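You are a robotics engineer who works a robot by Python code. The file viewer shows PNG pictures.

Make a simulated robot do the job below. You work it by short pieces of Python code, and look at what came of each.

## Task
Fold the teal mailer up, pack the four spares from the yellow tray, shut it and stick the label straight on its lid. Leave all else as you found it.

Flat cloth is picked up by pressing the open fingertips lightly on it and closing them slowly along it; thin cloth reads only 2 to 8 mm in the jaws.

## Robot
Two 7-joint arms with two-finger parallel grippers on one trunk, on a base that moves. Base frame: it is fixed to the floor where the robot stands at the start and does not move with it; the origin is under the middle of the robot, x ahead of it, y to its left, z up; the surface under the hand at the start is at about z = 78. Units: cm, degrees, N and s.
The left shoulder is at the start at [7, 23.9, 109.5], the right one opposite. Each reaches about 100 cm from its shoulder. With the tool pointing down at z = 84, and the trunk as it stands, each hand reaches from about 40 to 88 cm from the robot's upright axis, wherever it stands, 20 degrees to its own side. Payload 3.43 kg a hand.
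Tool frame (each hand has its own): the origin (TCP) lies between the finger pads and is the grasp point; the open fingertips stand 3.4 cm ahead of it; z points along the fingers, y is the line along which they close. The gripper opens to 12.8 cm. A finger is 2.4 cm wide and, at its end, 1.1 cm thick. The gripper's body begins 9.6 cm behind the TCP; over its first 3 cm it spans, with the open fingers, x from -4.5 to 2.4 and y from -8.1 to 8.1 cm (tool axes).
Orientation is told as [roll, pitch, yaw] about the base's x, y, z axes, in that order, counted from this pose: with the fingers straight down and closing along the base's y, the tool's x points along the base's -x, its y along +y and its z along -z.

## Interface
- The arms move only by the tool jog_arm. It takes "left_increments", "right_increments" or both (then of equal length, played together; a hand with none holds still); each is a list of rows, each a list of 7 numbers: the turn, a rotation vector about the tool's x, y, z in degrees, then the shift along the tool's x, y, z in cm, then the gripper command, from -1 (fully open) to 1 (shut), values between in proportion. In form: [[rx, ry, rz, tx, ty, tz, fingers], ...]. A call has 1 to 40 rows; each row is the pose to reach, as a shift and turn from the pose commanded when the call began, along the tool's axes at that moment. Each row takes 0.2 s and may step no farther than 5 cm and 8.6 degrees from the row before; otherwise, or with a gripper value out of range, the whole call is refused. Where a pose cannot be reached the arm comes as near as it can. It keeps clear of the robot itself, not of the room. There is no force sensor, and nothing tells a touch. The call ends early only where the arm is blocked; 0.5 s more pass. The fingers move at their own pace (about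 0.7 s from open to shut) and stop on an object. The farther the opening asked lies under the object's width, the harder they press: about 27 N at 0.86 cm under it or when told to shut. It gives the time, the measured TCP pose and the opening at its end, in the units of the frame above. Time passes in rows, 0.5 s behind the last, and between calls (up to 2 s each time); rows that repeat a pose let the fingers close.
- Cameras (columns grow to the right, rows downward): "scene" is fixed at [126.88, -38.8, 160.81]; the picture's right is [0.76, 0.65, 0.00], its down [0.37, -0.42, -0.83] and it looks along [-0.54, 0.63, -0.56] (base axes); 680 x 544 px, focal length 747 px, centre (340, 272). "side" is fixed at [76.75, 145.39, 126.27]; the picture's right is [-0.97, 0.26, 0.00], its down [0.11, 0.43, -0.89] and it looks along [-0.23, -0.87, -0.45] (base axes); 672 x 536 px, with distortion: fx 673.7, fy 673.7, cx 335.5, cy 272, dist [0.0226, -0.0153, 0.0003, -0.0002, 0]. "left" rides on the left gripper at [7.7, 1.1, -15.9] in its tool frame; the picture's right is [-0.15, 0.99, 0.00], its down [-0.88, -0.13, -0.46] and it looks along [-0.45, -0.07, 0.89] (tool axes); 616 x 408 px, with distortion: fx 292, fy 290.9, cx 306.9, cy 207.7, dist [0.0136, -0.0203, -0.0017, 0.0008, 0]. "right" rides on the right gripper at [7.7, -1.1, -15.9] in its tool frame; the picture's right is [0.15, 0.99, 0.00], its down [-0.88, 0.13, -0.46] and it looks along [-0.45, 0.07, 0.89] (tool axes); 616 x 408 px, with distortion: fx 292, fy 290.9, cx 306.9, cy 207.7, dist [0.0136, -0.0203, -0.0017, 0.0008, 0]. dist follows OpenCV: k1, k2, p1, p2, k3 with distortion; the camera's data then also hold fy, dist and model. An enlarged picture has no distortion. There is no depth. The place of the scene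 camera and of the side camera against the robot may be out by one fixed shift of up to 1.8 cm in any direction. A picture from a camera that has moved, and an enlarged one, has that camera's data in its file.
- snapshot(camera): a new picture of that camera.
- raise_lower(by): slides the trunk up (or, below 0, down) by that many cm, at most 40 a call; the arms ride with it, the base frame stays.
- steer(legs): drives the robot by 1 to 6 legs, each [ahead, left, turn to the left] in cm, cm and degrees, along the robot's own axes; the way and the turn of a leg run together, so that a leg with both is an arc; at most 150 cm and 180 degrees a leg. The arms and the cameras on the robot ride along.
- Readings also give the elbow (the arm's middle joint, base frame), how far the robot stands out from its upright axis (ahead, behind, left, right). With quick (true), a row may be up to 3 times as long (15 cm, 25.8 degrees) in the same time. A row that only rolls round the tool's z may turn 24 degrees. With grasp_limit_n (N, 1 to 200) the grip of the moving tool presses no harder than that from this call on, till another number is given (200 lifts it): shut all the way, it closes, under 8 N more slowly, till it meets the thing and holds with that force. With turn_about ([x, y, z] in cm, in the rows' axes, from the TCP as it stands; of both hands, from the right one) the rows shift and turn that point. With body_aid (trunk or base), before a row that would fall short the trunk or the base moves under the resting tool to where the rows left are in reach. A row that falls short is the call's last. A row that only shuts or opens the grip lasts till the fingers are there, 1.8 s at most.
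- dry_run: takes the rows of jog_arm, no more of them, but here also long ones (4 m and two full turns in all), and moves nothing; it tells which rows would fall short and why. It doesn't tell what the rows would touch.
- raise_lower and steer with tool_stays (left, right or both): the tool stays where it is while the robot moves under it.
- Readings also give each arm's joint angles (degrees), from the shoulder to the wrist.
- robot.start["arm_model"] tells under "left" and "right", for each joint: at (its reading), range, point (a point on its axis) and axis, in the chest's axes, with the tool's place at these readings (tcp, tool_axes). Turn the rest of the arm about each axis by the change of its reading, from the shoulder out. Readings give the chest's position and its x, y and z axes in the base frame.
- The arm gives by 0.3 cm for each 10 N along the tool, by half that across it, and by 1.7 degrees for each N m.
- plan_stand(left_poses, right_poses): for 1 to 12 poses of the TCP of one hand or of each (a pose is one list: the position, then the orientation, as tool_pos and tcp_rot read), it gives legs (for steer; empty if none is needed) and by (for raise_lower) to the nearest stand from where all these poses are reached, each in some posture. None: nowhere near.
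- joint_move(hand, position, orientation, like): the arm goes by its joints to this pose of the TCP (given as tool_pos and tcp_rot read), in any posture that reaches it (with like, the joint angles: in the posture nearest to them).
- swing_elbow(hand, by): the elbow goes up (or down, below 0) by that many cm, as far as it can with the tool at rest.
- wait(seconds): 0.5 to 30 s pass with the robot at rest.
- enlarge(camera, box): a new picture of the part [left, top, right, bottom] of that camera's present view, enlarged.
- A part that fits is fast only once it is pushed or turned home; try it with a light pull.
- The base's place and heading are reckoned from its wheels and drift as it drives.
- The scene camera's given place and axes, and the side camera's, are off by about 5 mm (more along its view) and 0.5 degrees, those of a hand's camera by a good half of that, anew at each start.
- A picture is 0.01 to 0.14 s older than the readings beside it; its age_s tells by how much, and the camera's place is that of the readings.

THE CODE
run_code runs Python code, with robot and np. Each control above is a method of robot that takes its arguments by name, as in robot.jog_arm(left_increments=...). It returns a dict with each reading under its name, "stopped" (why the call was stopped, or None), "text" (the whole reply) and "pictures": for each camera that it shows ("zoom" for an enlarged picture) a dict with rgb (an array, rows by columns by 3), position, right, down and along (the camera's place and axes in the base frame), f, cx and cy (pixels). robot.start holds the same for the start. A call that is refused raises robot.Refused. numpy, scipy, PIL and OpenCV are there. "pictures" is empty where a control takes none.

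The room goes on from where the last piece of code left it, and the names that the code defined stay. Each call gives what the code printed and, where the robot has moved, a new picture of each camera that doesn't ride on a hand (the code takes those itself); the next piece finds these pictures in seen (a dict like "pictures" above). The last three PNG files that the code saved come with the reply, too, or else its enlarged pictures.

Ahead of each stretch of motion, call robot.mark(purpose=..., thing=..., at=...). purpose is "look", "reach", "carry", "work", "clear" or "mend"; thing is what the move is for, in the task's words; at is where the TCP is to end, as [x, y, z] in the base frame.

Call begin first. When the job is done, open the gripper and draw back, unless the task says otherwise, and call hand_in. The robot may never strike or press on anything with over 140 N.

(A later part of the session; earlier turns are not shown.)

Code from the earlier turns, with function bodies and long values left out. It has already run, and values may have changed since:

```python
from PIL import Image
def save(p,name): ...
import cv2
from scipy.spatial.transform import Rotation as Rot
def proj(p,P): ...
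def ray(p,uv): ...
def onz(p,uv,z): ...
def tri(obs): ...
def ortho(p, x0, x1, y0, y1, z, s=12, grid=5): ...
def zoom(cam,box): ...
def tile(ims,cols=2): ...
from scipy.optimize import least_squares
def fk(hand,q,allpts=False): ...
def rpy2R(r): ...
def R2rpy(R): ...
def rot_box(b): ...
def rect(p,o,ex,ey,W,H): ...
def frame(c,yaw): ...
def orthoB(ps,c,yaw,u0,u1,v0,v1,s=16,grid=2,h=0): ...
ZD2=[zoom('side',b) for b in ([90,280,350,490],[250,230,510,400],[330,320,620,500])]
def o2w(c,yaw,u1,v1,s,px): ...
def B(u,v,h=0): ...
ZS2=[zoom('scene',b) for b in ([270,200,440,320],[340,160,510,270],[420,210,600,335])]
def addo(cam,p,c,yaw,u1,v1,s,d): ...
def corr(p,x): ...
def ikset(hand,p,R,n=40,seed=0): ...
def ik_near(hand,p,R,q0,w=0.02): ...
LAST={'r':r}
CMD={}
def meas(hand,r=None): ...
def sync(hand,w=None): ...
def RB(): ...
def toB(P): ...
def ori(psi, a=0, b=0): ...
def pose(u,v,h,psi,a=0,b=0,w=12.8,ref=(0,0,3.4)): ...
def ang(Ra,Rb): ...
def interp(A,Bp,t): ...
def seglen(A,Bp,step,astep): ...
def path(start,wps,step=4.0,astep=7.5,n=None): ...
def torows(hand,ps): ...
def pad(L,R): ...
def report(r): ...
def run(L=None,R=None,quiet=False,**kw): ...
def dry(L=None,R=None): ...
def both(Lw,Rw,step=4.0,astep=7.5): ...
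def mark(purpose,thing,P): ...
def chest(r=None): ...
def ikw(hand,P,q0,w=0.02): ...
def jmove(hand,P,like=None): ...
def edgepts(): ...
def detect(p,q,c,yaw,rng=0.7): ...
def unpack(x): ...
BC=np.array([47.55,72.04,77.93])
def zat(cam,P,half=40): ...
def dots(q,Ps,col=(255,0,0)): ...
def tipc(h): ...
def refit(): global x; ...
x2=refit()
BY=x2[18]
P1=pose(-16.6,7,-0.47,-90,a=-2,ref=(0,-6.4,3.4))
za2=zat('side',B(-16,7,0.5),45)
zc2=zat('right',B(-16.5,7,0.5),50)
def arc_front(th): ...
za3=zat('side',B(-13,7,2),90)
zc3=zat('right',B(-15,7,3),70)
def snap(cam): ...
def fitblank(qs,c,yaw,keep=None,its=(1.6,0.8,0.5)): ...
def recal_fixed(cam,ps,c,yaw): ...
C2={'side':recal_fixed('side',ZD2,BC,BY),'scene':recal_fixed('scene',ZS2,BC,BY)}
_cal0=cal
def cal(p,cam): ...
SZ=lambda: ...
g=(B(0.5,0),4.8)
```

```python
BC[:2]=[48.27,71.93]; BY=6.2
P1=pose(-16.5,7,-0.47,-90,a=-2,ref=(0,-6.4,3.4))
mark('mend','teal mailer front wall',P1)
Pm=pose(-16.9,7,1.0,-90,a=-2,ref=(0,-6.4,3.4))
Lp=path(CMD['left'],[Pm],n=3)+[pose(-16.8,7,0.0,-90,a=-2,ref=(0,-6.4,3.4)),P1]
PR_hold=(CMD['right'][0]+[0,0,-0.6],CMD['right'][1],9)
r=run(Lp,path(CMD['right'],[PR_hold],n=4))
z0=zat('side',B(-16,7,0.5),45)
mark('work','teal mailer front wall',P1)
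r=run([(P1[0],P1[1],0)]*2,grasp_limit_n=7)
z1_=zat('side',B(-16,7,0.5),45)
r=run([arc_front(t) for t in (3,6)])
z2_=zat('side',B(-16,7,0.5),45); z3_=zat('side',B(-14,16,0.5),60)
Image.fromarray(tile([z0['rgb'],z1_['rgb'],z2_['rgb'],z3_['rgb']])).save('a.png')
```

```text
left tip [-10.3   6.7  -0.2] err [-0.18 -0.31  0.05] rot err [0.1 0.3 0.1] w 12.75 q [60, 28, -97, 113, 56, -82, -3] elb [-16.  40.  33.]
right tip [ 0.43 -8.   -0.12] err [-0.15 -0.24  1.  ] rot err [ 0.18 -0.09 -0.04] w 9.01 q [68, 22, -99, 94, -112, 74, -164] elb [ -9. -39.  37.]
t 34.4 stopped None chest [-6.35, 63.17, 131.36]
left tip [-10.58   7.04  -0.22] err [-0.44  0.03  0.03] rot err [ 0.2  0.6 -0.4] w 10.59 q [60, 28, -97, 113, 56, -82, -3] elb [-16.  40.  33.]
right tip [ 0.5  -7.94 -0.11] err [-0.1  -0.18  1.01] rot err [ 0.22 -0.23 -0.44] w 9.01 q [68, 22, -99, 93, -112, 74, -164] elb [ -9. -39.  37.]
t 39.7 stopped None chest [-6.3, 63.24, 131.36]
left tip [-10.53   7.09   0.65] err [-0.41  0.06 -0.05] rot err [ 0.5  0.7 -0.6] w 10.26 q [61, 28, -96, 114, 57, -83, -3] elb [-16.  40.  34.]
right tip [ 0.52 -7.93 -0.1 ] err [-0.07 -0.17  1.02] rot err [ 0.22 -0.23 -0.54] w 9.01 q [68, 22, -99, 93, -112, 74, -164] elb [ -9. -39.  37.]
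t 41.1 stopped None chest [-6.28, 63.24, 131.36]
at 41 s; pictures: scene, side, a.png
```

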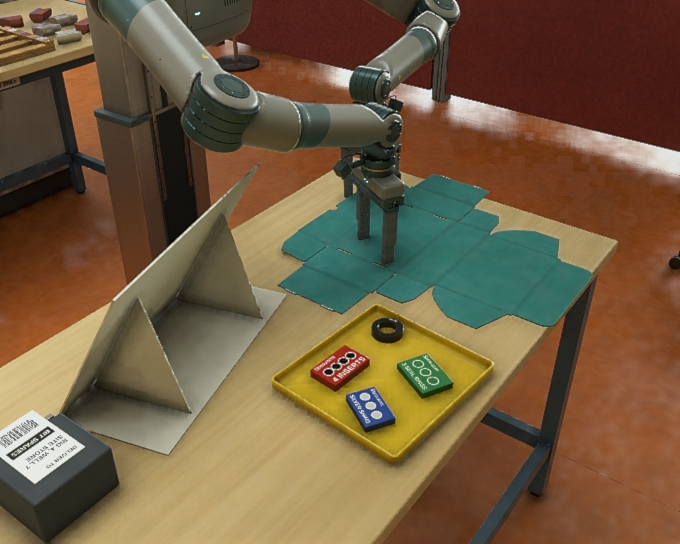

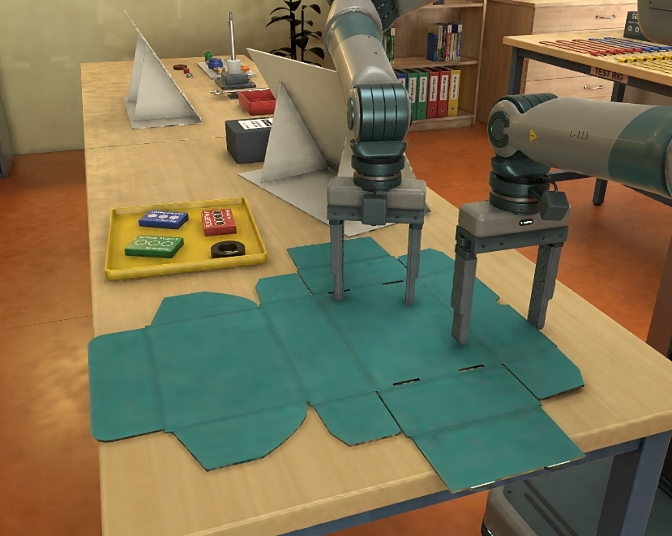

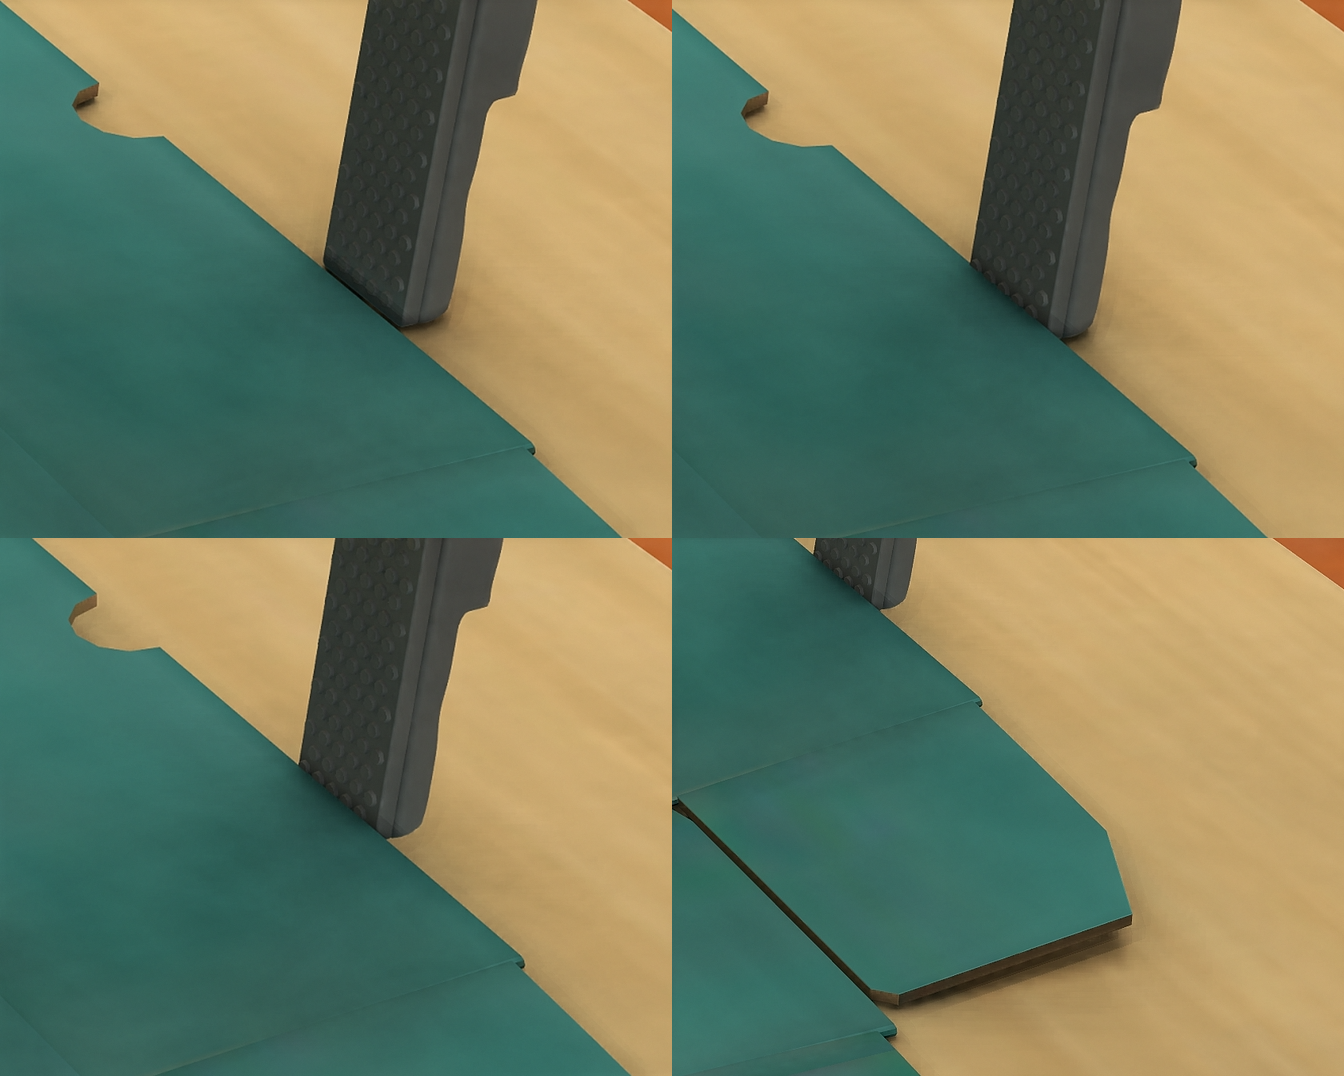

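```python
z0=zat('side',B(-15,7,1),60)
r=run([arc_front(t) for t in (13,22,31,40,48,55)])
z1_=zat('side',B(-12,7,4),110)
Image.fromarray(tile([z0['rgb'],z1_['rgb']])).save('a.png')
```

```text
left tip [-6.83  6.87  6.69] err [-0.01 -0.13  0.16] rot err [ 0.   0.5 -0.2] w 9.08 q [66, 28, -92, 114, 64, -86, -6] elb [-14.  40.  37.]
right tip [ 0.55 -7.93 -0.11] err [-0.05 -0.17  1.01] rot err [ 0.22 -0.23 -0.54] w 9.01 q [68, 22, -99, 93, -112, 74, -164] elb [ -9. -39.  37.]
t 46.1 stopped None chest [-6.35, 63.14, 131.51]
at 46 s; pictures: scene, side, a.png
```

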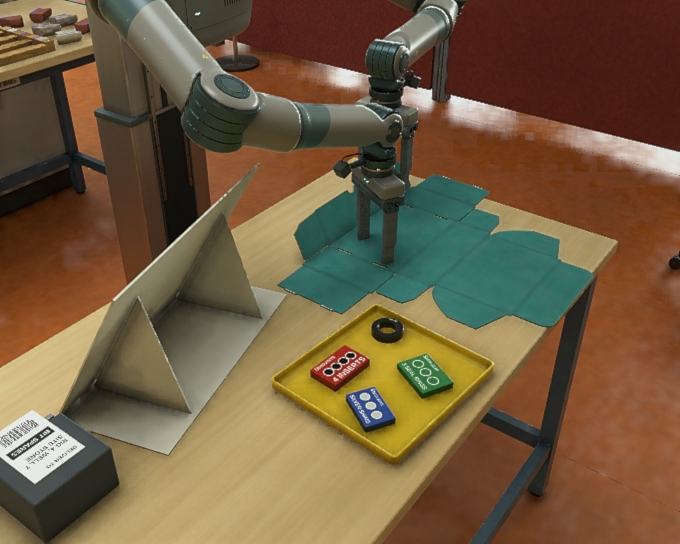

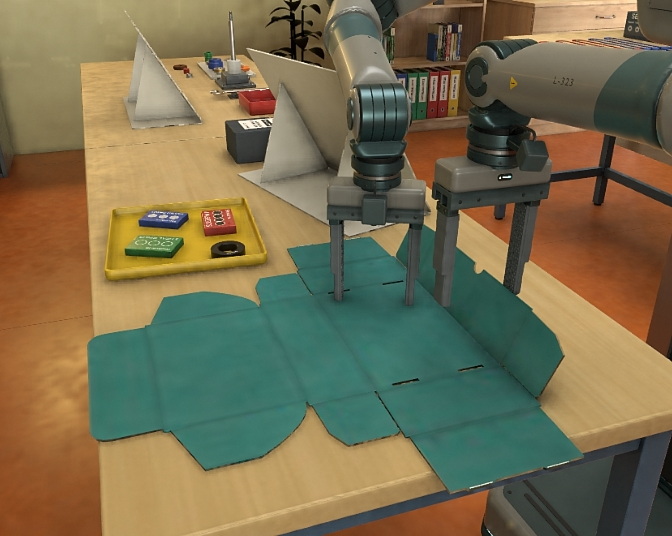

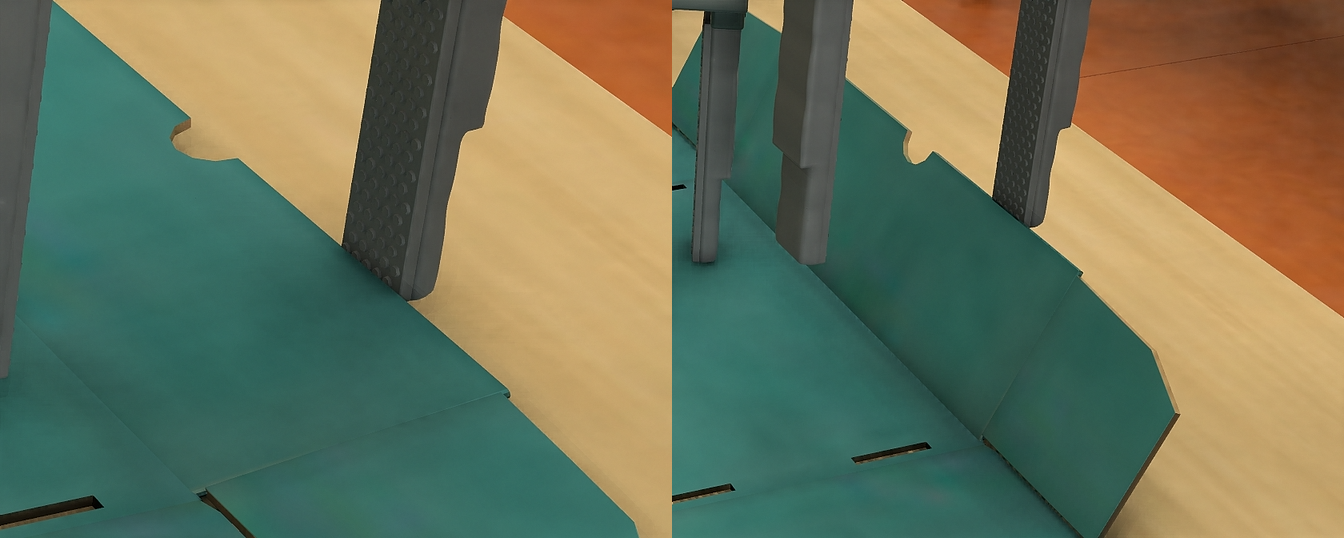

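```python
def RX(a): return Rot.from_euler('x',a,degrees=True).as_matrix()
def RY(a): return Rot.from_euler('y',a,degrees=True).as_matrix()
def hinge(T,p,Rh):
    p=np.array(p,float); M=np.eye(4); M[:3,:3]=Rh; M[:3,3]=p-Rh@p; return T@M
ANG=dict(F=0,Bk=0,FL=0,FR=0,BL=0,BR=0,SL=0,SR=0,IL=0,IR=0,Lid=0,WL=0,WR=0,T=0)
def panels(A):
    I=np.eye(4); out={}
    out['base']=(I,[(-8.15,-12.55),(8.15,-12.55),(8.15,12.55),(-8.15,12.55)])
    TF=hinge(I,(-8.15,0,0),RY(A['F'])); TB=hinge(I,(8.15,0,0),RY(-A['Bk']))
    out['F']=(TF,[(-8.15,-12.35),(-16.25,-12.35),(-16.25,12.35),(-8.15,12.35)])
    out['Bk']=(TB,[(8.15,-12.35),(16.4,-12.35),(16.4,12.35),(8.15,12.35)])
    TL=hinge(TB,(16.4,0,0),RY(-A['Lid'])); out['Lid']=(TL,[(16.4,-11.5),(32.4,-11.5),(32.4,11.5),(16.4,11.5)])
    out['T']=(hinge(TL,(32.4,0,0),RY(-A['T'])),[(32.4,-10.95),(37.8,-10.95),(39.2,-10.3),(39.8,-8.9),(39.8,8.9),(39.2,10.3),(37.8,10.95),(32.4,10.95)])
    for n,s in (('L',1),('R',-1)):
        for w,T,k in (('F',TF,-1),('B',TB,1)):
            out[w+n]=(hinge(T,(0,s*12.35,0),RX(s*A[w+n])),[(k*8.5,s*12.35),(k*8.5,s*19.65),(k*8.85,s*20),(k*14.45,s*20),(k*15.75,s*17.45),(k*16.05,s*12.35)])
        TS=hinge(I,(0,s*12.55,0),RX(s*A['S'+n])); out['S'+n]=(TS,[(-8.3,s*12.55),(-8.3,s*20.8),(8.3,s*20.8),(8.3,s*12.55)])
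        TI=hinge(hinge(TS,(0,s*20.8,0),RX(s*A['I'+n]/2)),(0,s*21.3,0),RX(s*A['I'+n]/2))
        out['I'+n]=(TI,[(-7.9,s*21.3),(-7.6,s*29.3),(7.6,s*29.3),(7.9,s*21.3)])
        out['W'+n]=(hinge(TL,(0,s*11.5,0),RX(s*A['W'+n])),[(16.7,s*11.5),(17.0,s*12.8),(17.8,s*14.1),(19.5,s*15.9),(23.4,s*18.6),(29.3,s*18.6),(31.7,s*11.5)])
    return {k:(np.c_[np.array(P),np.zeros(len(P))]@T[:3,:3].T+T[:3,3]) for k,(T,P) in out.items()}
def overlay(q,A=None,names=None,col=(255,0,0)):
    im=q['rgb'].copy()
    for k,P in panels(A or ANG).items():
        if names and k not in names: continue
        W=P@RB().T+BC
        pts=np.concatenate([np.linspace(W[i],W[(i+1)%len(W)],12) for i in range(len(W))])
        ok=((pts-q['position'])@q['along'])>2; uv=proj(q,pts)
        for i in range(len(uv)-1):
            if ok[i] and ok[i+1] and np.abs(uv[i:i+2]).max()<3000: cv2.line(im,tuple((uv[i]*16).astype(int).tolist()),tuple((uv[i+1]*16).astype(int).tolist()),col,1,cv2.LINE_AA,4)
    return im
sz=SZ(); sc=cal(zoom('scene',[260,130,620,340]),'scene')
xx=fitblank(sz+[sc],BC+[0.5,0,0],4.2,keep=lambda k,pt:k>2); BC[:2]=xx[:2]; BY=xx[2]
ANG['F']=58
zs_=zat('side',B(-10,7,4),130)
Image.fromarray(tile([overlay(zs_),overlay(sc)])).save('a.png')
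print(robot.snapshot(camera='left')['text'])
```

```text
fit [48.64 72.03  5.01] 150 0.044
taken
at 50 s; pictures: a.png
```

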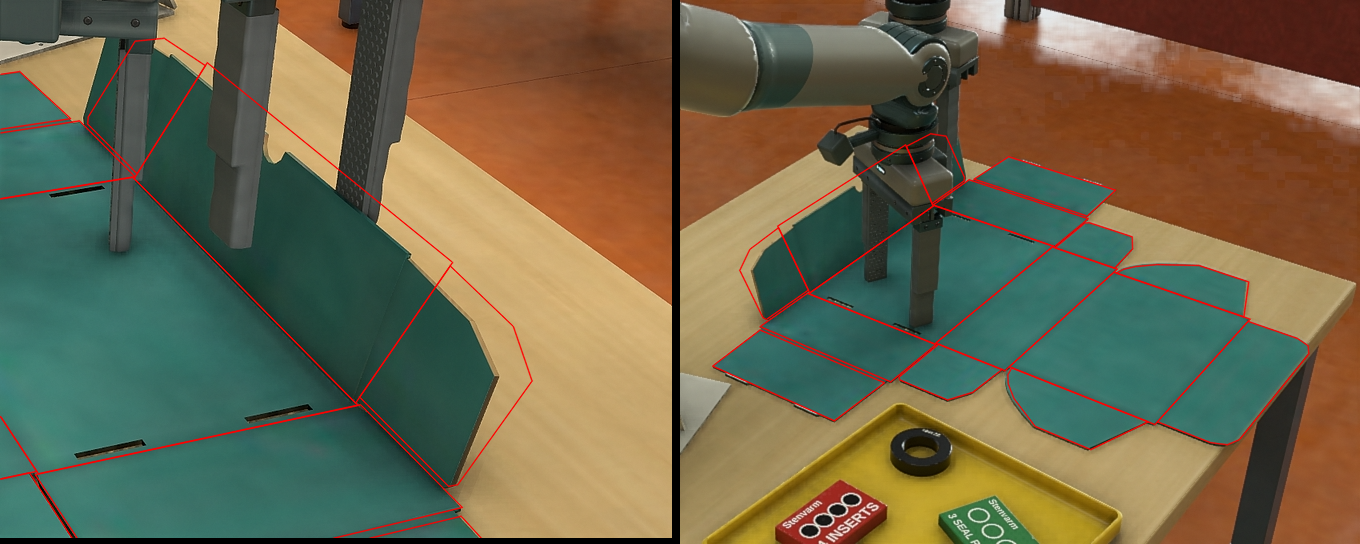

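```python
def padpose(u,v,h,psi,s,w,a=0,b=0,outer=False):
    # pose by the pad-side tip of the finger on the tool's s*y side
    return pose(u,v,h,psi,a,b,w,ref=(0,s*(w/2+(1.1 if outer else 0)),3.4))
CMD['left']=(CMD['left'][0],CMD['left'][1],6.0)
W1=padpose(-7.0,7,5.5,-90,-1,6.0)
mark('work','teal mailer front wall',W1)
Lp=path(CMD['left'],[W1],n=5)
r=run(Lp,grasp_limit_n=200)
za=zat('side',B(-8,7,4),130)
W2=padpose(-12.5,8,5.0,-90,-1,7.0)
r=run(path(CMD['left'],[W2],n=4))
zb=zat('side',B(-8,7,4),130)
Image.fromarray(tile([overlay(za,dict(ANG,F=105),['F','FL','base']),overlay(zb,dict(ANG,F=80),['F','FL','base'])])).save('a.png')
```

```text
left tip [-3.94  6.94  5.76] err [ 0.09 -0.05  0.26] rot err [-0.2   0.5  -0.01] w 6.08 q [68, 27, -92, 106, 68, -84, -13] elb [-14.  39.  38.]
right tip [ 0.34 -7.99 -0.11] err [-0.04 -0.17  1.01] rot err [ 0.22 -0.23 -0.54] w 9.01 q [68, 22, -99, 93, -112, 74, -164] elb [ -9. -39.  37.]
t 51.5 stopped None chest [-6.18, 63.3, 131.45]
left tip [-8.95  7.94  5.11] err [ 0.06 -0.06  0.11] rot err [ 0.    0.2  -0.11] w 7.03 q [65, 30, -93, 115, 64, -85, -7] elb [-16.  41.  37.]
right tip [ 0.33 -7.97 -0.11] err [-0.04 -0.16  1.01] rot err [ 0.31 -0.05 -0.54] w 9.01 q [68, 22, -99, 93, -112, 74, -164] elb [ -9. -39.  37.]
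t 53.0 stopped None chest [-6.14, 63.33, 131.44]
at 53 s; pictures: scene, side, a.png
```

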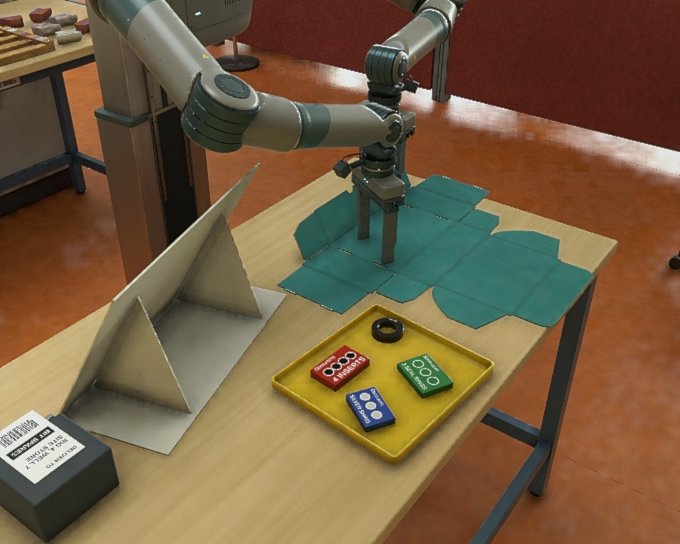

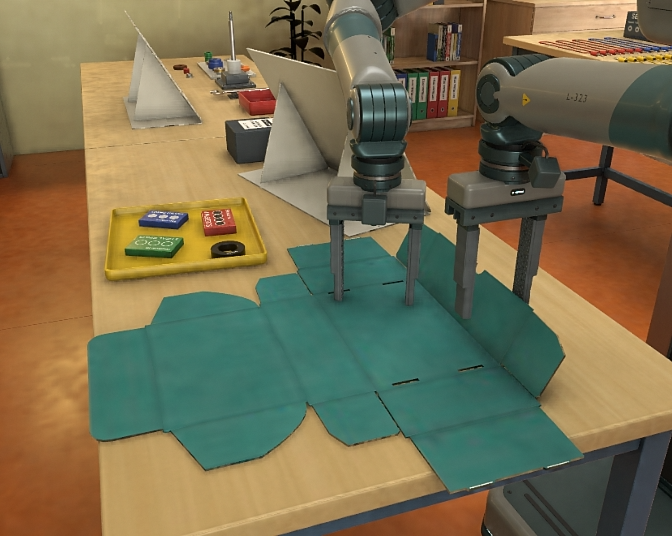

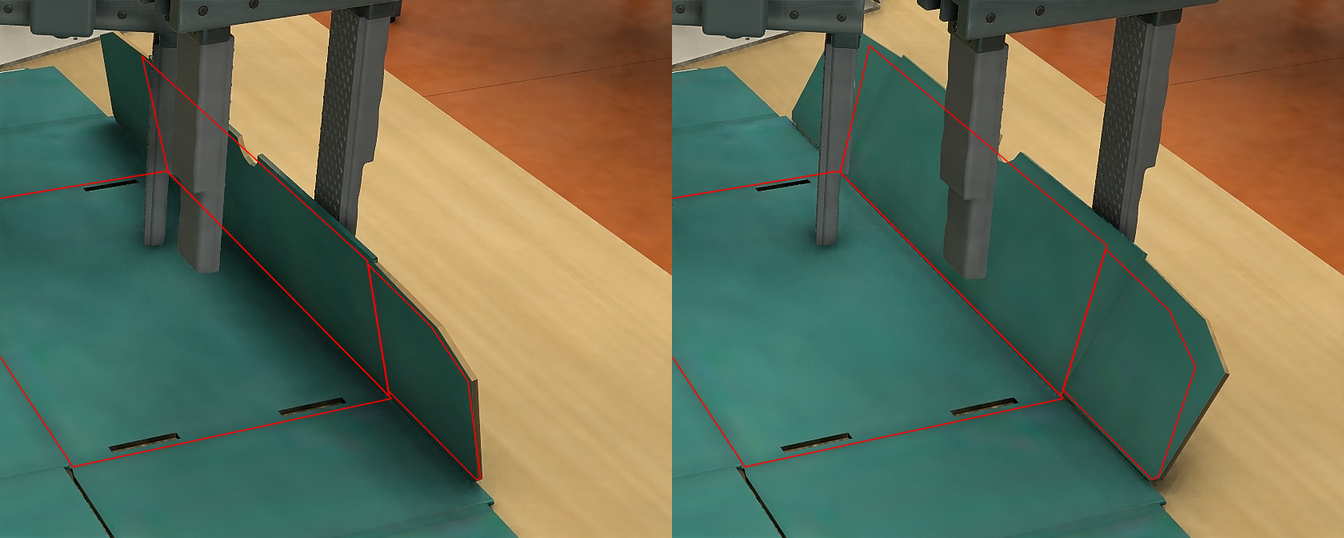

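```python
def fitang(q,key,pan,idx,uv,A=None,lo=-30,hi=200):
    A=dict(A or ANG); best=[]
    for a in np.arange(lo,hi,0.5):
        A[key]=a; best.append((np.linalg.norm(proj(q,panels(A)[pan][idx]@RB().T+BC)-uv),a))
    return min(best)
print(fitang(zb,'F','F',2,(1145-672,259)))
zb2=zat('side',B(-12,8,5),60); zc=zat('scene',B(-10,-12,4),50); zl=snap('left')
print(fitang(zb,'F','F',2,(1145-672,259)))
Image.fromarray(tile([overlay(zb2,dict(ANG,F=55),['F','FL']),overlay(zc,dict(ANG,F=55),['F','FR']),overlay(zl,dict(ANG,F=55),['F','FL','base']),zat('left',B(-12.5,8,5.5),60)['rgb']])).save('a.png')
```

```text
(np.float64(8.074497593872831), np.float64(62.5))
(np.float64(8.074497593872831), np.float64(62.5))
at 53 s; pictures: a.png
```

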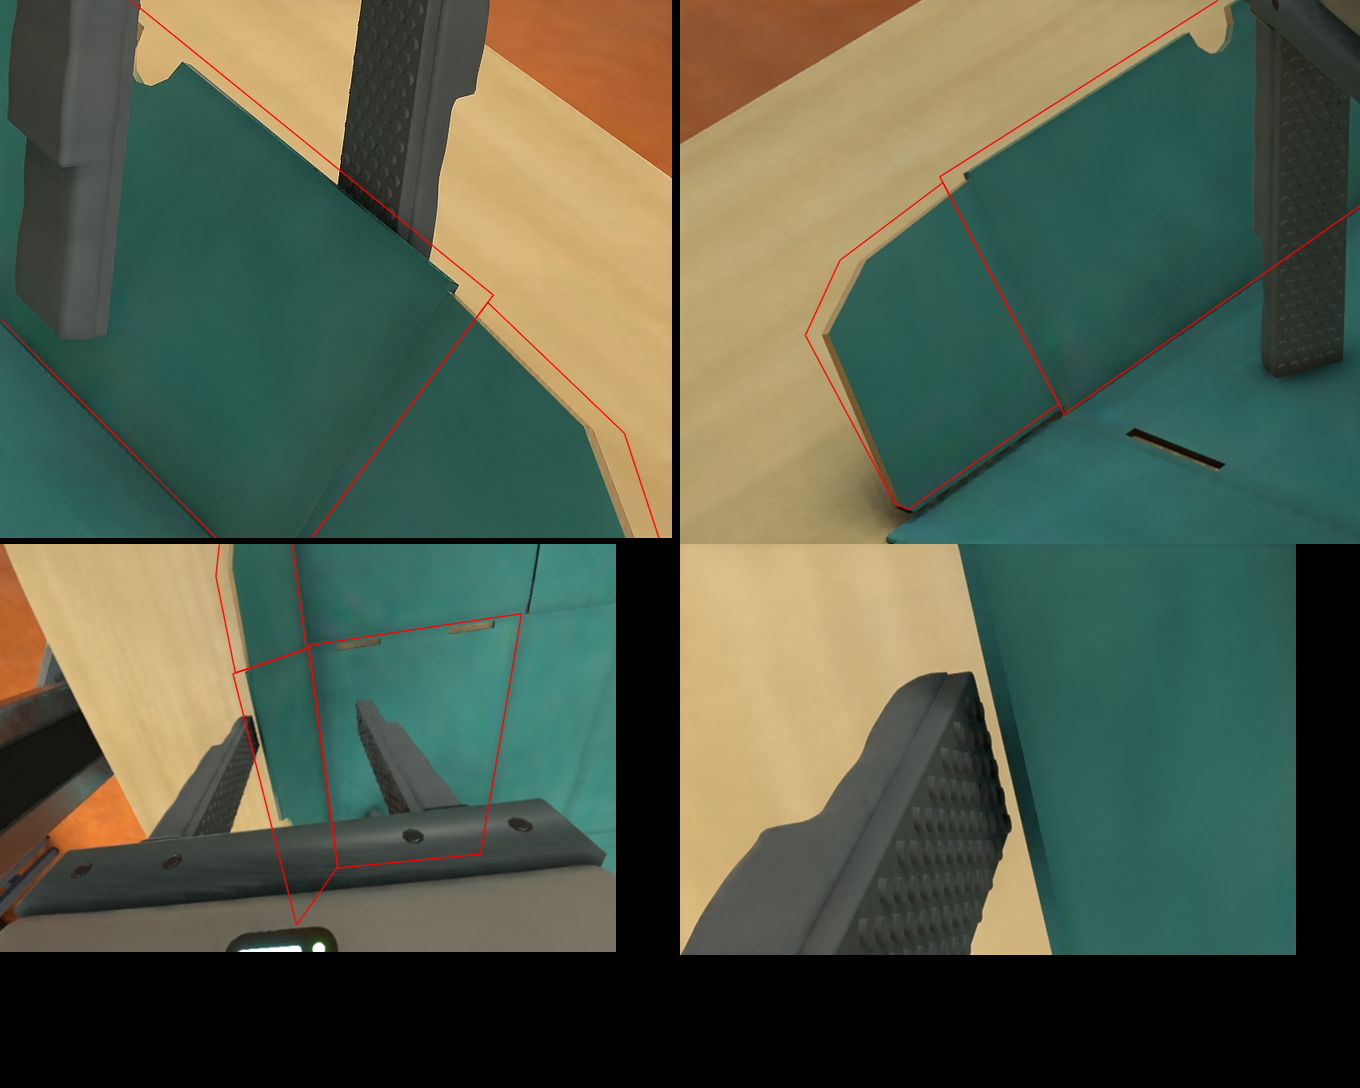

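```python
def hinge(T,p,Rh):
    p=np.array(p,float)+[0,0,-0.17]; M=np.eye(4); M[:3,:3]=Rh; M[:3,3]=p-Rh@p; return T@M
def front_out(th,r=5.8):
    t=np.radians(th); return -8.15-r*np.cos(t)-0.15*np.sin(t), -0.15+r*np.sin(t)-0.15*np.cos(t)
def fpush(th,v=8,w=5.5,r=5.8):
    u,h=front_out(th,r); return padpose(u,v,h-0.1,-90,-1,w)
p,R,w=CMD['right']; up=np.array([0,0,1.]); du=RB()[:,0]
Rp=[(p+1.5*up,R,w),(p+1.9*up+2.5*du,R,w),(p+1.5*up+5*du,R,w),(p+0.7*up+5*du,R,w),(p+0.3*up+5*du,R,w)]
mark('work','teal mailer front wall',fpush(135))
Lp=[CMD['left']]*4+[fpush(t) for t in (58,70,85,100,113,125,132,135)]
r=run(Lp,Rp)
za=zat('side',B(-6,9,4),110)
r=run([fpush(t) for t in (125,108,90,75,66)])
zb=zat('side',B(-6,9,4),110)
Image.fromarray(tile([overlay(za,dict(ANG,F=135),['F','FL','base']),overlay(zb,dict(ANG,F=85),['F','FL','base'])])).save('a.png')
```

```text
left tip [-1.3   7.9   4.38] err [ 0.14 -0.09  0.42] rot err [-0.2   0.6  -0.01] w 5.55 q [67, 27, -91, 100, 68, -82, -18] elb [-15.  38.  38.]
right tip [ 5.09 -7.93  0.  ] err [-0.28 -0.1   0.82] rot err [-0.05 -0.09 -0.24] w 8.99 q [70, 20, -99, 83, -108, 72, -172] elb [ -8. -37.  38.]
t 55.9 stopped None chest [-6.26, 63.26, 131.45]
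left tip [-7.82  8.02  4.98] err [ 0.08  0.01 -0.01] rot err [0.1  0.   0.09] w 5.49 q [66, 30, -93, 113, 64, -84, -8] elb [-16.  40.  37.]
right tip [ 5.09 -7.93  0.  ] err [-0.28 -0.1   0.82] rot err [-0.05 -0.09 -0.24] w 8.99 q [70, 20, -99, 84, -108, 72, -172] elb [ -8. -37.  38.]
t 57.6 stopped None chest [-6.35, 63.24, 131.52]
at 58 s; pictures: scene, side, a.png
```

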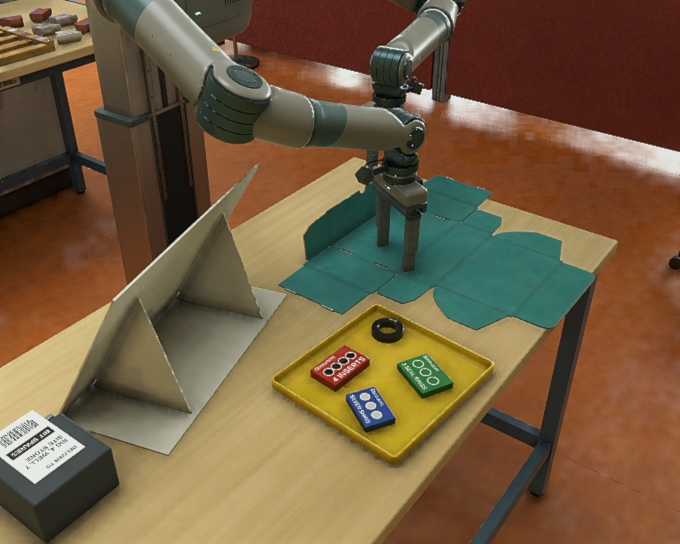

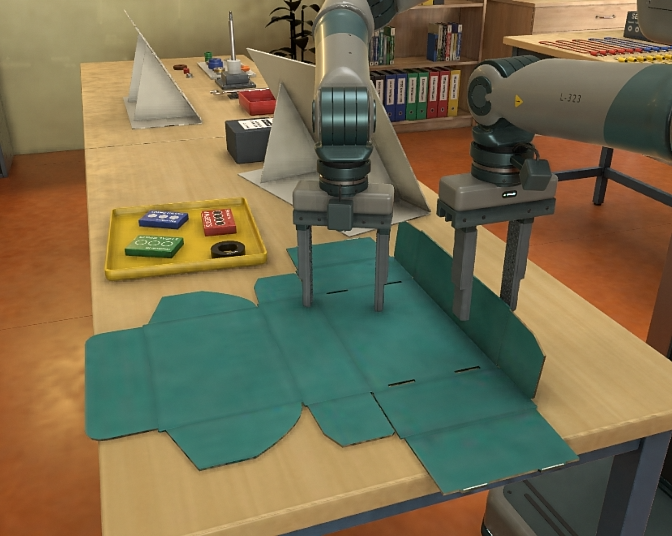

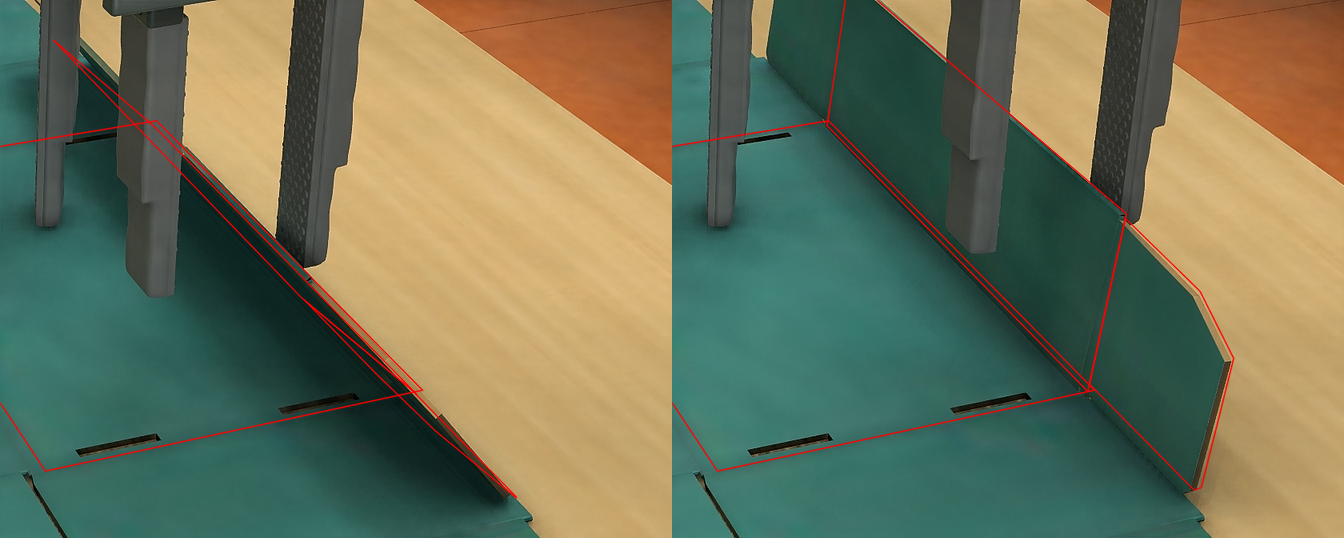

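```python
sz=SZ(); sc=cal(zoom('scene',[260,130,620,340]),'scene')
xx=fitblank(sz+[sc],BC+[0.3,0,0],4.2,keep=lambda k,pt:k>2); BC[:2]=xx[:2]; BY=xx[2]
sd=cal(seen['side'],'side'); scn=cal(seen['scene'],'scene')
TZ=78.04
print('table corners',onz(scn,(355,157),TZ),onz(scn,(617,240),TZ),toB(onz(scn,(355,157),TZ)),toB(onz(scn,(617,240),TZ)))
print('left edge side',[toB(onz(sd,u,TZ)) for u in [(660,415),(240,522)]])
print('card foot',toB(onz(scn,(286,293),TZ+.3)),'tray',toB(onz(scn,(378,305),TZ+2.2)))
def wallgrip(th,phi=0,r=5.0,vt=16.8,cam=1,back=True,w=0,s=1):
    # hand along the ear, fingertips at distance vt-12.35 from the ear's crease
    T=hinge(np.eye(4),(8.15,0,0),RY(-th)) if back else hinge(np.eye(4),(-8.15,0,0),RY(th))
    T=hinge(T,(0,s*12.35,0),RX(s*phi)); k=1 if back else -1
    tip=T[:3,:3]@np.array([k*(8.15+r),s*vt,-0.15])+T[:3,3]
    z=T[:3,:3]@np.array([0,-s,0.]); x=T[:3,:3]@np.array([k*cam,0,0.]); R=RB()@np.stack([x,np.cross(z,x),z],1)
    return (BC+RB()@tip-3.4*R[:,2],R,w)
def track(hand,poses,q0,shift=np.zeros(3),dz=0,w=0.05,show=True):
    c,A=chest(); c=c+[0,0,dz]; q=np.array(q0,float); out=[]
    for P in poses:
        q,e=ik_near(hand,A.T@(P[0]+shift-c),A.T@P[1],q,w); el=toB(c+A@fk(hand,q,True)[2][3]-shift); out.append((q,e,el))
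        if show: print(q.round(0),round(e,2),el.round(0))
    return out
for du,dz in ((-8,0),(-8,-12)):
  for cam in (1,-1):
    print('du',du,'dz',dz,'cam',cam)
    sh=RB()@[du,10,0]
    Ps=[wallgrip(t,p,cam=cam) for t,p in ((0,0),(45,0),(90,-3),(132,-12))]
    q0=[30,55,-60,70,60,-80,0]
    best=None
    for j5 in (-120,-60,0,60,120):
      for j7 in (-120,0,120):
        o=track('left',Ps,[30,55,-60,70,j5,-80,j7],sh,dz,show=False); sc_=sum(a[1] for a in o)
        if best is None or sc_<best[0]-1e-3: best=(sc_,o)
    for a in best[1]: print(a[0].round(0),round(a[1],2),a[2].round(0))
```

```text
fit [49.03 72.12  4.47] 148 0.049
table corners [17.8  95.44 78.04] [ 84.8  101.51  78.04] [-29.32  25.68  -0.31] [37.95 26.51 -0.31]
left edge side [array([-20.46,  25.99,  -0.31]), array([26.47, 26.27, -0.31])]
card foot [ -4.58 -30.48  -0.01] tray [ 12.65 -25.31   1.89]
du -8 dz 0 cam 1
[ 45.  26. -65.  10. -26. 103. -41.] 6.23 [-14.  27.  26.]
[ 46.  26. -56.  10. -35. 107. -84.] 3.68 [-14.  28.  27.]
[  46.   27.  -54.   10.  -38.  112. -130.] 1.95 [-14.  28.  27.]
[  45.   26.  -37.   12.  -64.  114. -172.] 0.15 [-14.  29.  28.]
du -8 dz 0 cam -1
[ 47.  26. -86.  10.  -6. 102. 137.] 6.23 [-14.  27.  26.]
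[ 48.  27. -83.  10.  -9. 106.  93.] 3.69 [-14.  28.  27.]
[ 47.  28. -79.  10. -15. 111.  48.] 1.95 [-14.  28.  27.]
[ 49.  28. -80.  11. -24. 111.   4.] 0.14 [-14.  29.  28.]
du -8 dz -12 cam 1
[ 52.  28. -65.  10. -26. 111. -34.] 0.58 [-12.  29.  18.]
[ 49.  40. -66.  38. -20.  98. -72.] 0.0 [-17.  36.  19.]
[  45.   45.  -62.   49.  -22.   95. -114.] 0.0 [-20.  39.  20.]
[  42.   46.  -52.   57.  -37.   96. -150.] 0.0 [-22.  40.  19.]
du -8 dz -12 cam -1
[ 53.  28. -74.  10. -17. 110. 145.] 0.58 [-12.  29.  18.]
[ 51.  40. -73.  38. -14.  97. 106.] 0.0 [-17.  37.  20.]
[ 49.  46. -71.  49. -16.  94.  63.] 0.0 [-20.  40.  21.]
[ 51.  50. -74.  57. -23.  92.  23.] 0.0 [-21.  42.  23.]
at 58 s; pictures: 128_zoom.png, 129_zoom.png, 130_zoom.png
```

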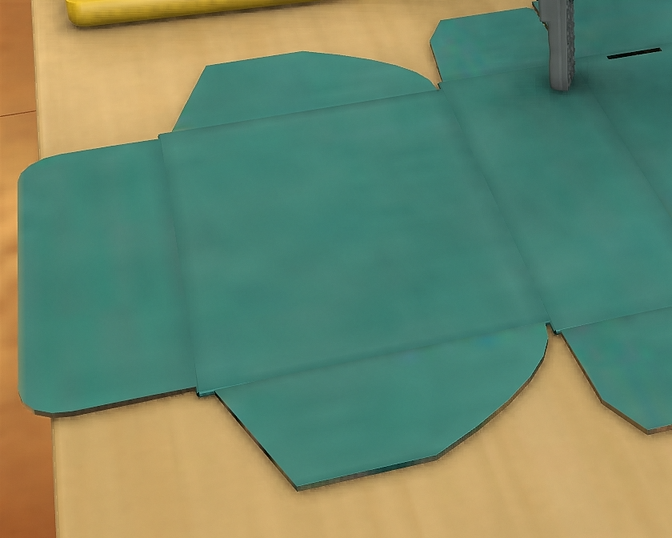

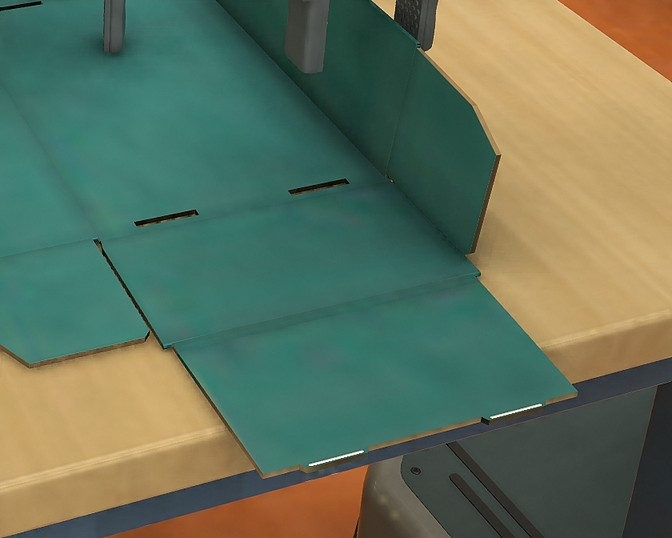

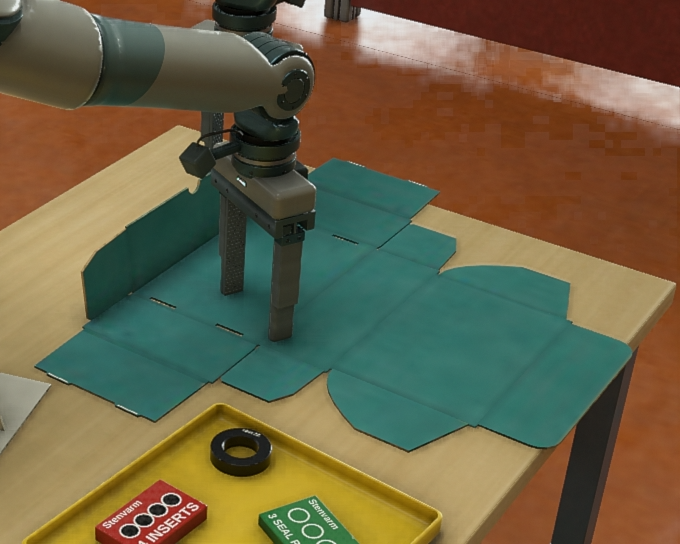

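```python
ANG['F']=85.5
def ear_push(phi,k,s,psi,fs,w,h=2.6,r=5.2,hu=None,a=0,b=0,gap=0.0):
    # k=-1 front, +1 back; s=+1 left, -1 right; fs: which finger (tool y sign; 0 = both, shut)
    t=np.radians(phi); e=np.array([-k*np.sin(t),s*np.cos(t),0]); n=np.array([k*np.cos(t),s*np.sin(t),0])
    R=ori(psi,a,b); nt=R.T@(RB()@(-n))
    if fs==0: cy=0; sup=1.2*abs(nt[0])+1.25*abs(nt[1])
    else: cy=fs*(w/2+0.55); sup=1.2*abs(nt[0])+0.55*abs(nt[1])+(0.2*abs(nt[1]) if nt[1]*fs>0 else 0)
    c=np.array([k*8.3 if hu is None else hu,s*12.35,h])+r*e+(0.15+sup+gap)*n
    return pose(*c,psi,a,b,w,ref=(0,cy,3.4))
E=lambda ph,**k: ear_push(ph,-1,1,-90,-1,5.5,**k)
mark('work','teal mailer front left ear',E(140))
Lp=path(CMD['left'],[E(-12)],step=3.5)+[E(t) for t in (5,25,45,65,85,103,120,133,140)]
r=run(Lp)
za=zat('side',B(-5,11,4),110); zl=snap('left')
r=run([E(t) for t in (128,110,92,78)])
zb=zat('side',B(-5,11,4),110); zl2=snap('left')
nm=['F','FL','base']
Image.fromarray(tile([overlay(za,dict(ANG,FL=140),nm),overlay(zl,dict(ANG,FL=140),nm),overlay(zb,dict(ANG,FL=92),nm),overlay(zl2,dict(ANG,FL=92),nm)])).save('a.png')
```

```text
left tip [-0.52  9.38  2.48] err [ 0.    0.05 -0.12] rot err [0.1  0.2  0.03] w 5.48 q [66, 28, -93, 97, 67, -80, -21] elb [-16.  39.  37.]
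right tip [ 4.8  -7.92  0.  ] err [-0.25 -0.08  0.82] rot err [-0.04 -0.09 -0.34] w 9.0 q [70, 20, -99, 84, -108, 72, -172] elb [ -8. -37.  38.]
t 60.4 stopped None chest [-6.1, 63.37, 131.37]
left tip [-0.08 14.81  2.51] err [ 0.14 -0.03 -0.09] rot err [-0.    0.1   0.03] w 5.45 q [67, 33, -93, 98, 68, -78, -26] elb [-18.  42.  38.]
right tip [ 4.8  -7.92  0.  ] err [-0.25 -0.08  0.82] rot err [-0.04 -0.09 -0.34] w 9.0 q [70, 20, -99, 84, -108, 72, -172] elb [ -9. -37.  38.]
t 61.7 stopped None chest [-6.13, 63.31, 131.5]
at 62 s; pictures: scene, side, a.png
```

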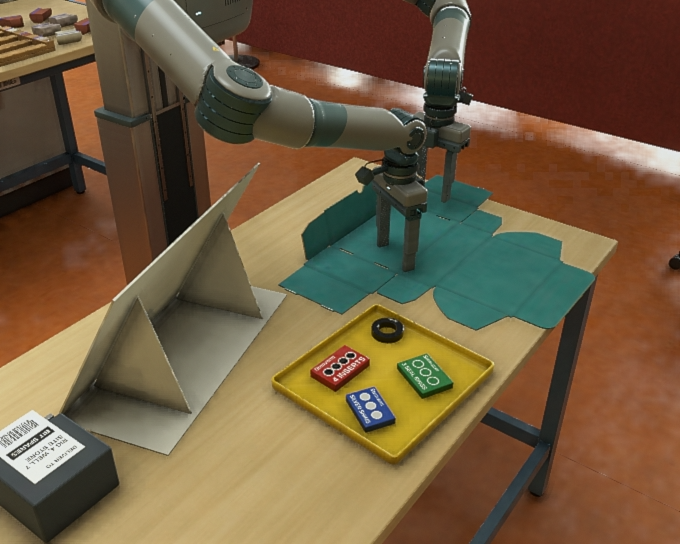

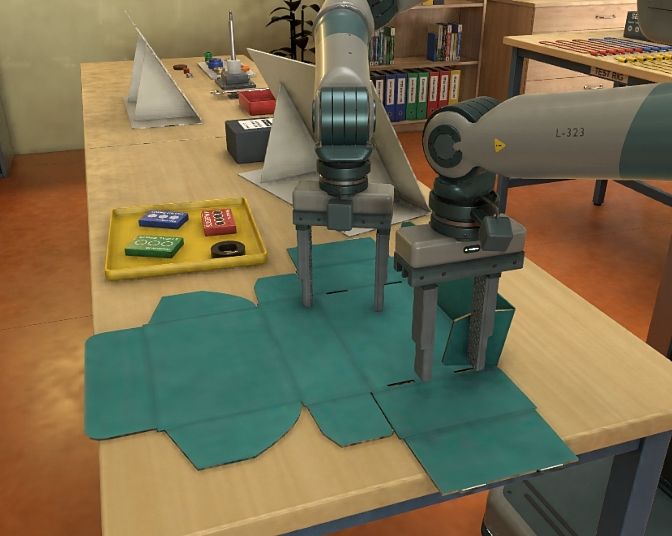

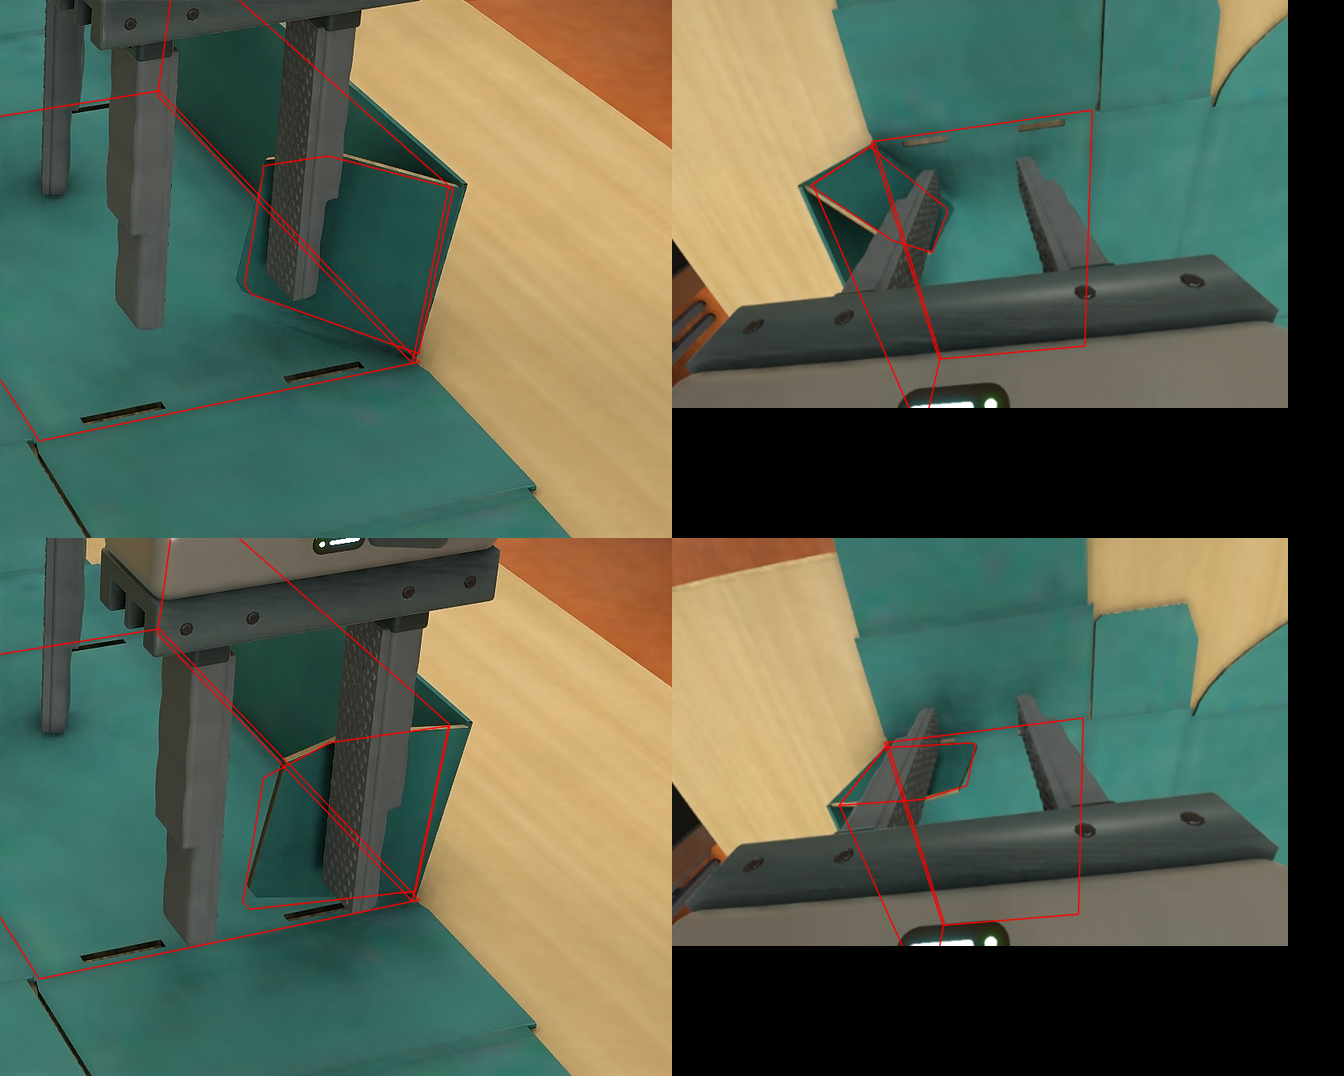

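```python
ANG['FL']=92; print(fitang(zb,'F','F',2,(463,187)))
p,R,w=CMD['right']; DR=RB()@np.array([-11,10.4,0])
Rp=[(p+0.35*up,R,w)]*3+[(p+0.35*up+DR*t,R,w) for t in (0.06,0.2,0.38,0.56,0.74,0.89,0.98,1)]
def shifted(P,d): return (P[0]+d,P[1],P[2])
qL=LAST['r']['left_joint angles']; qR=LAST['r']['right_joint angles']
track('right',Rp[2::3],qR)
for cam in (1,-1):
    G0=wallgrip(0,0,vt=23,cam=cam,w=3.5); G0=shifted(G0,DR+11*up)
    wp=[shifted(CMD['left'],8*up),shifted(interp(CMD['left'],G0,0.5),6*up+RB()@[0,8,0]),G0]
    Lp=path(CMD['left'],wp); print('cam',cam,len(Lp),ang(CMD['left'][1],G0[1]))
    o=track('left',Lp[1::3]+[Lp[-1]],qL)
    track('left',[shifted(wallgrip(t,ph,cam=cam),DR) for t,ph in ((0,0),(45,0),(90,-3),(135,-12))],o[-1][0],dz=-11)
    d=dry(Lp,Rp)
```

```text
(np.float64(2.874733744776948), np.float64(81.0))
[  74.   18. -108.   82. -103.   66. -171.] 0.0 [ -7. -36.  41.]
[  75.   15. -110.   87. -105.   66. -162.] 0.0 [ -7. -34.  41.]
[  74.    9. -111.   91. -108.   68. -152.] 0.0 [ -7. -30.  40.]
cam 1 19 120.00000000000001
[ 76.  35. -95. 104.  75. -80. -23.] 0.0 [-16.  44.  44.]
[ 67.  51. -86. 110.  70. -66. -45.] 0.0 [-25.  52.  42.]
[ 54.  63. -73. 106.  84. -48. -83.] 0.0 [-34.  57.  41.]
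[  26.   59.  -35.   91.  107.  -57. -130.] 0.0 [-40.  56.  33.]
[  20.   43.  -11.   73.  110.  -81. -158.] 0.0 [-38.  49.  24.]
[  27.   24.   20.   57.   90. -113. -172.] 3.34 [-31.  39.  20.]
[  26.   24.   19.   57.   99. -115. -172.] 8.75 [-32.  39.  20.]
[  26.   18.   20.   61.   95. -115. -172.] 6.89 [-31.  35.   7.]
[  21.   13.   29.   92.  100. -115. -172.] 19.59 [-34.  32.   5.]
[  21.   10.   36.  116.  112. -115. -172.] 34.24 [-33.  30.   4.]
[  44.    5.   65.  144.  164. -115. -172.] 47.16 [-20.  28.  13.]
left hand would fall short: row 17, 18, 19 (row 17: joint 7 at its end (1 is at the shoulder); short by 0.6 cm and 8.0 degrees; the last pose is in reach with the trunk moved by -5.0 cm; with body_aid the robot looks for a place from which the rows are in reach)
cam -1 19 119.99999999999999
[ 76.  35. -95. 104.  75. -80. -23.] 0.0 [-16.  44.  44.]
[ 73.  44. -89.  93.  94. -78. -34.] 0.0 [-20.  49.  43.]
[ 67.  47. -82.  77. 111. -84. -45.] 0.0 [-23.  51.  42.]
[ 62.  46. -75.  55. 124. -96. -51.] 0.0 [-24.  50.  39.]
[  56.   39.  -63.   33.  129. -107.  -49.] 0.0 [-22.  46.  35.]
[  55.   32.  -75.   11.  152. -115.  -46.] 1.0 [-20.  42.  32.]
[  49.   32.  -53.   10.  144. -115.  -35.] 1.77 [-22.  42.  30.]
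[  41.   31.  -33.   27.  131. -108.  -26.] 0.0 [-25.  42.  16.]
[  33.   36.  -24.   47.  130. -103.  -60.] 0.0 [-30.  45.  14.]
[  29.   38.  -22.   56.  132. -103. -101.] 0.0 [-33.  46.  14.]
[  27.   42.  -23.   64.  127. -102. -144.] 0.0 [-35.  48.  14.]
left hand would fall short: row 17, 18, 19 (row 17: joint 6 at its end (1 is at the shoulder); short by 0.8 cm and 7.0 degrees; the last pose is in reach with the trunk moved by -5.0 cm; with body_aid the robot looks for a place from which the rows are in reach)
at 62 s; pictures: scene, side
```

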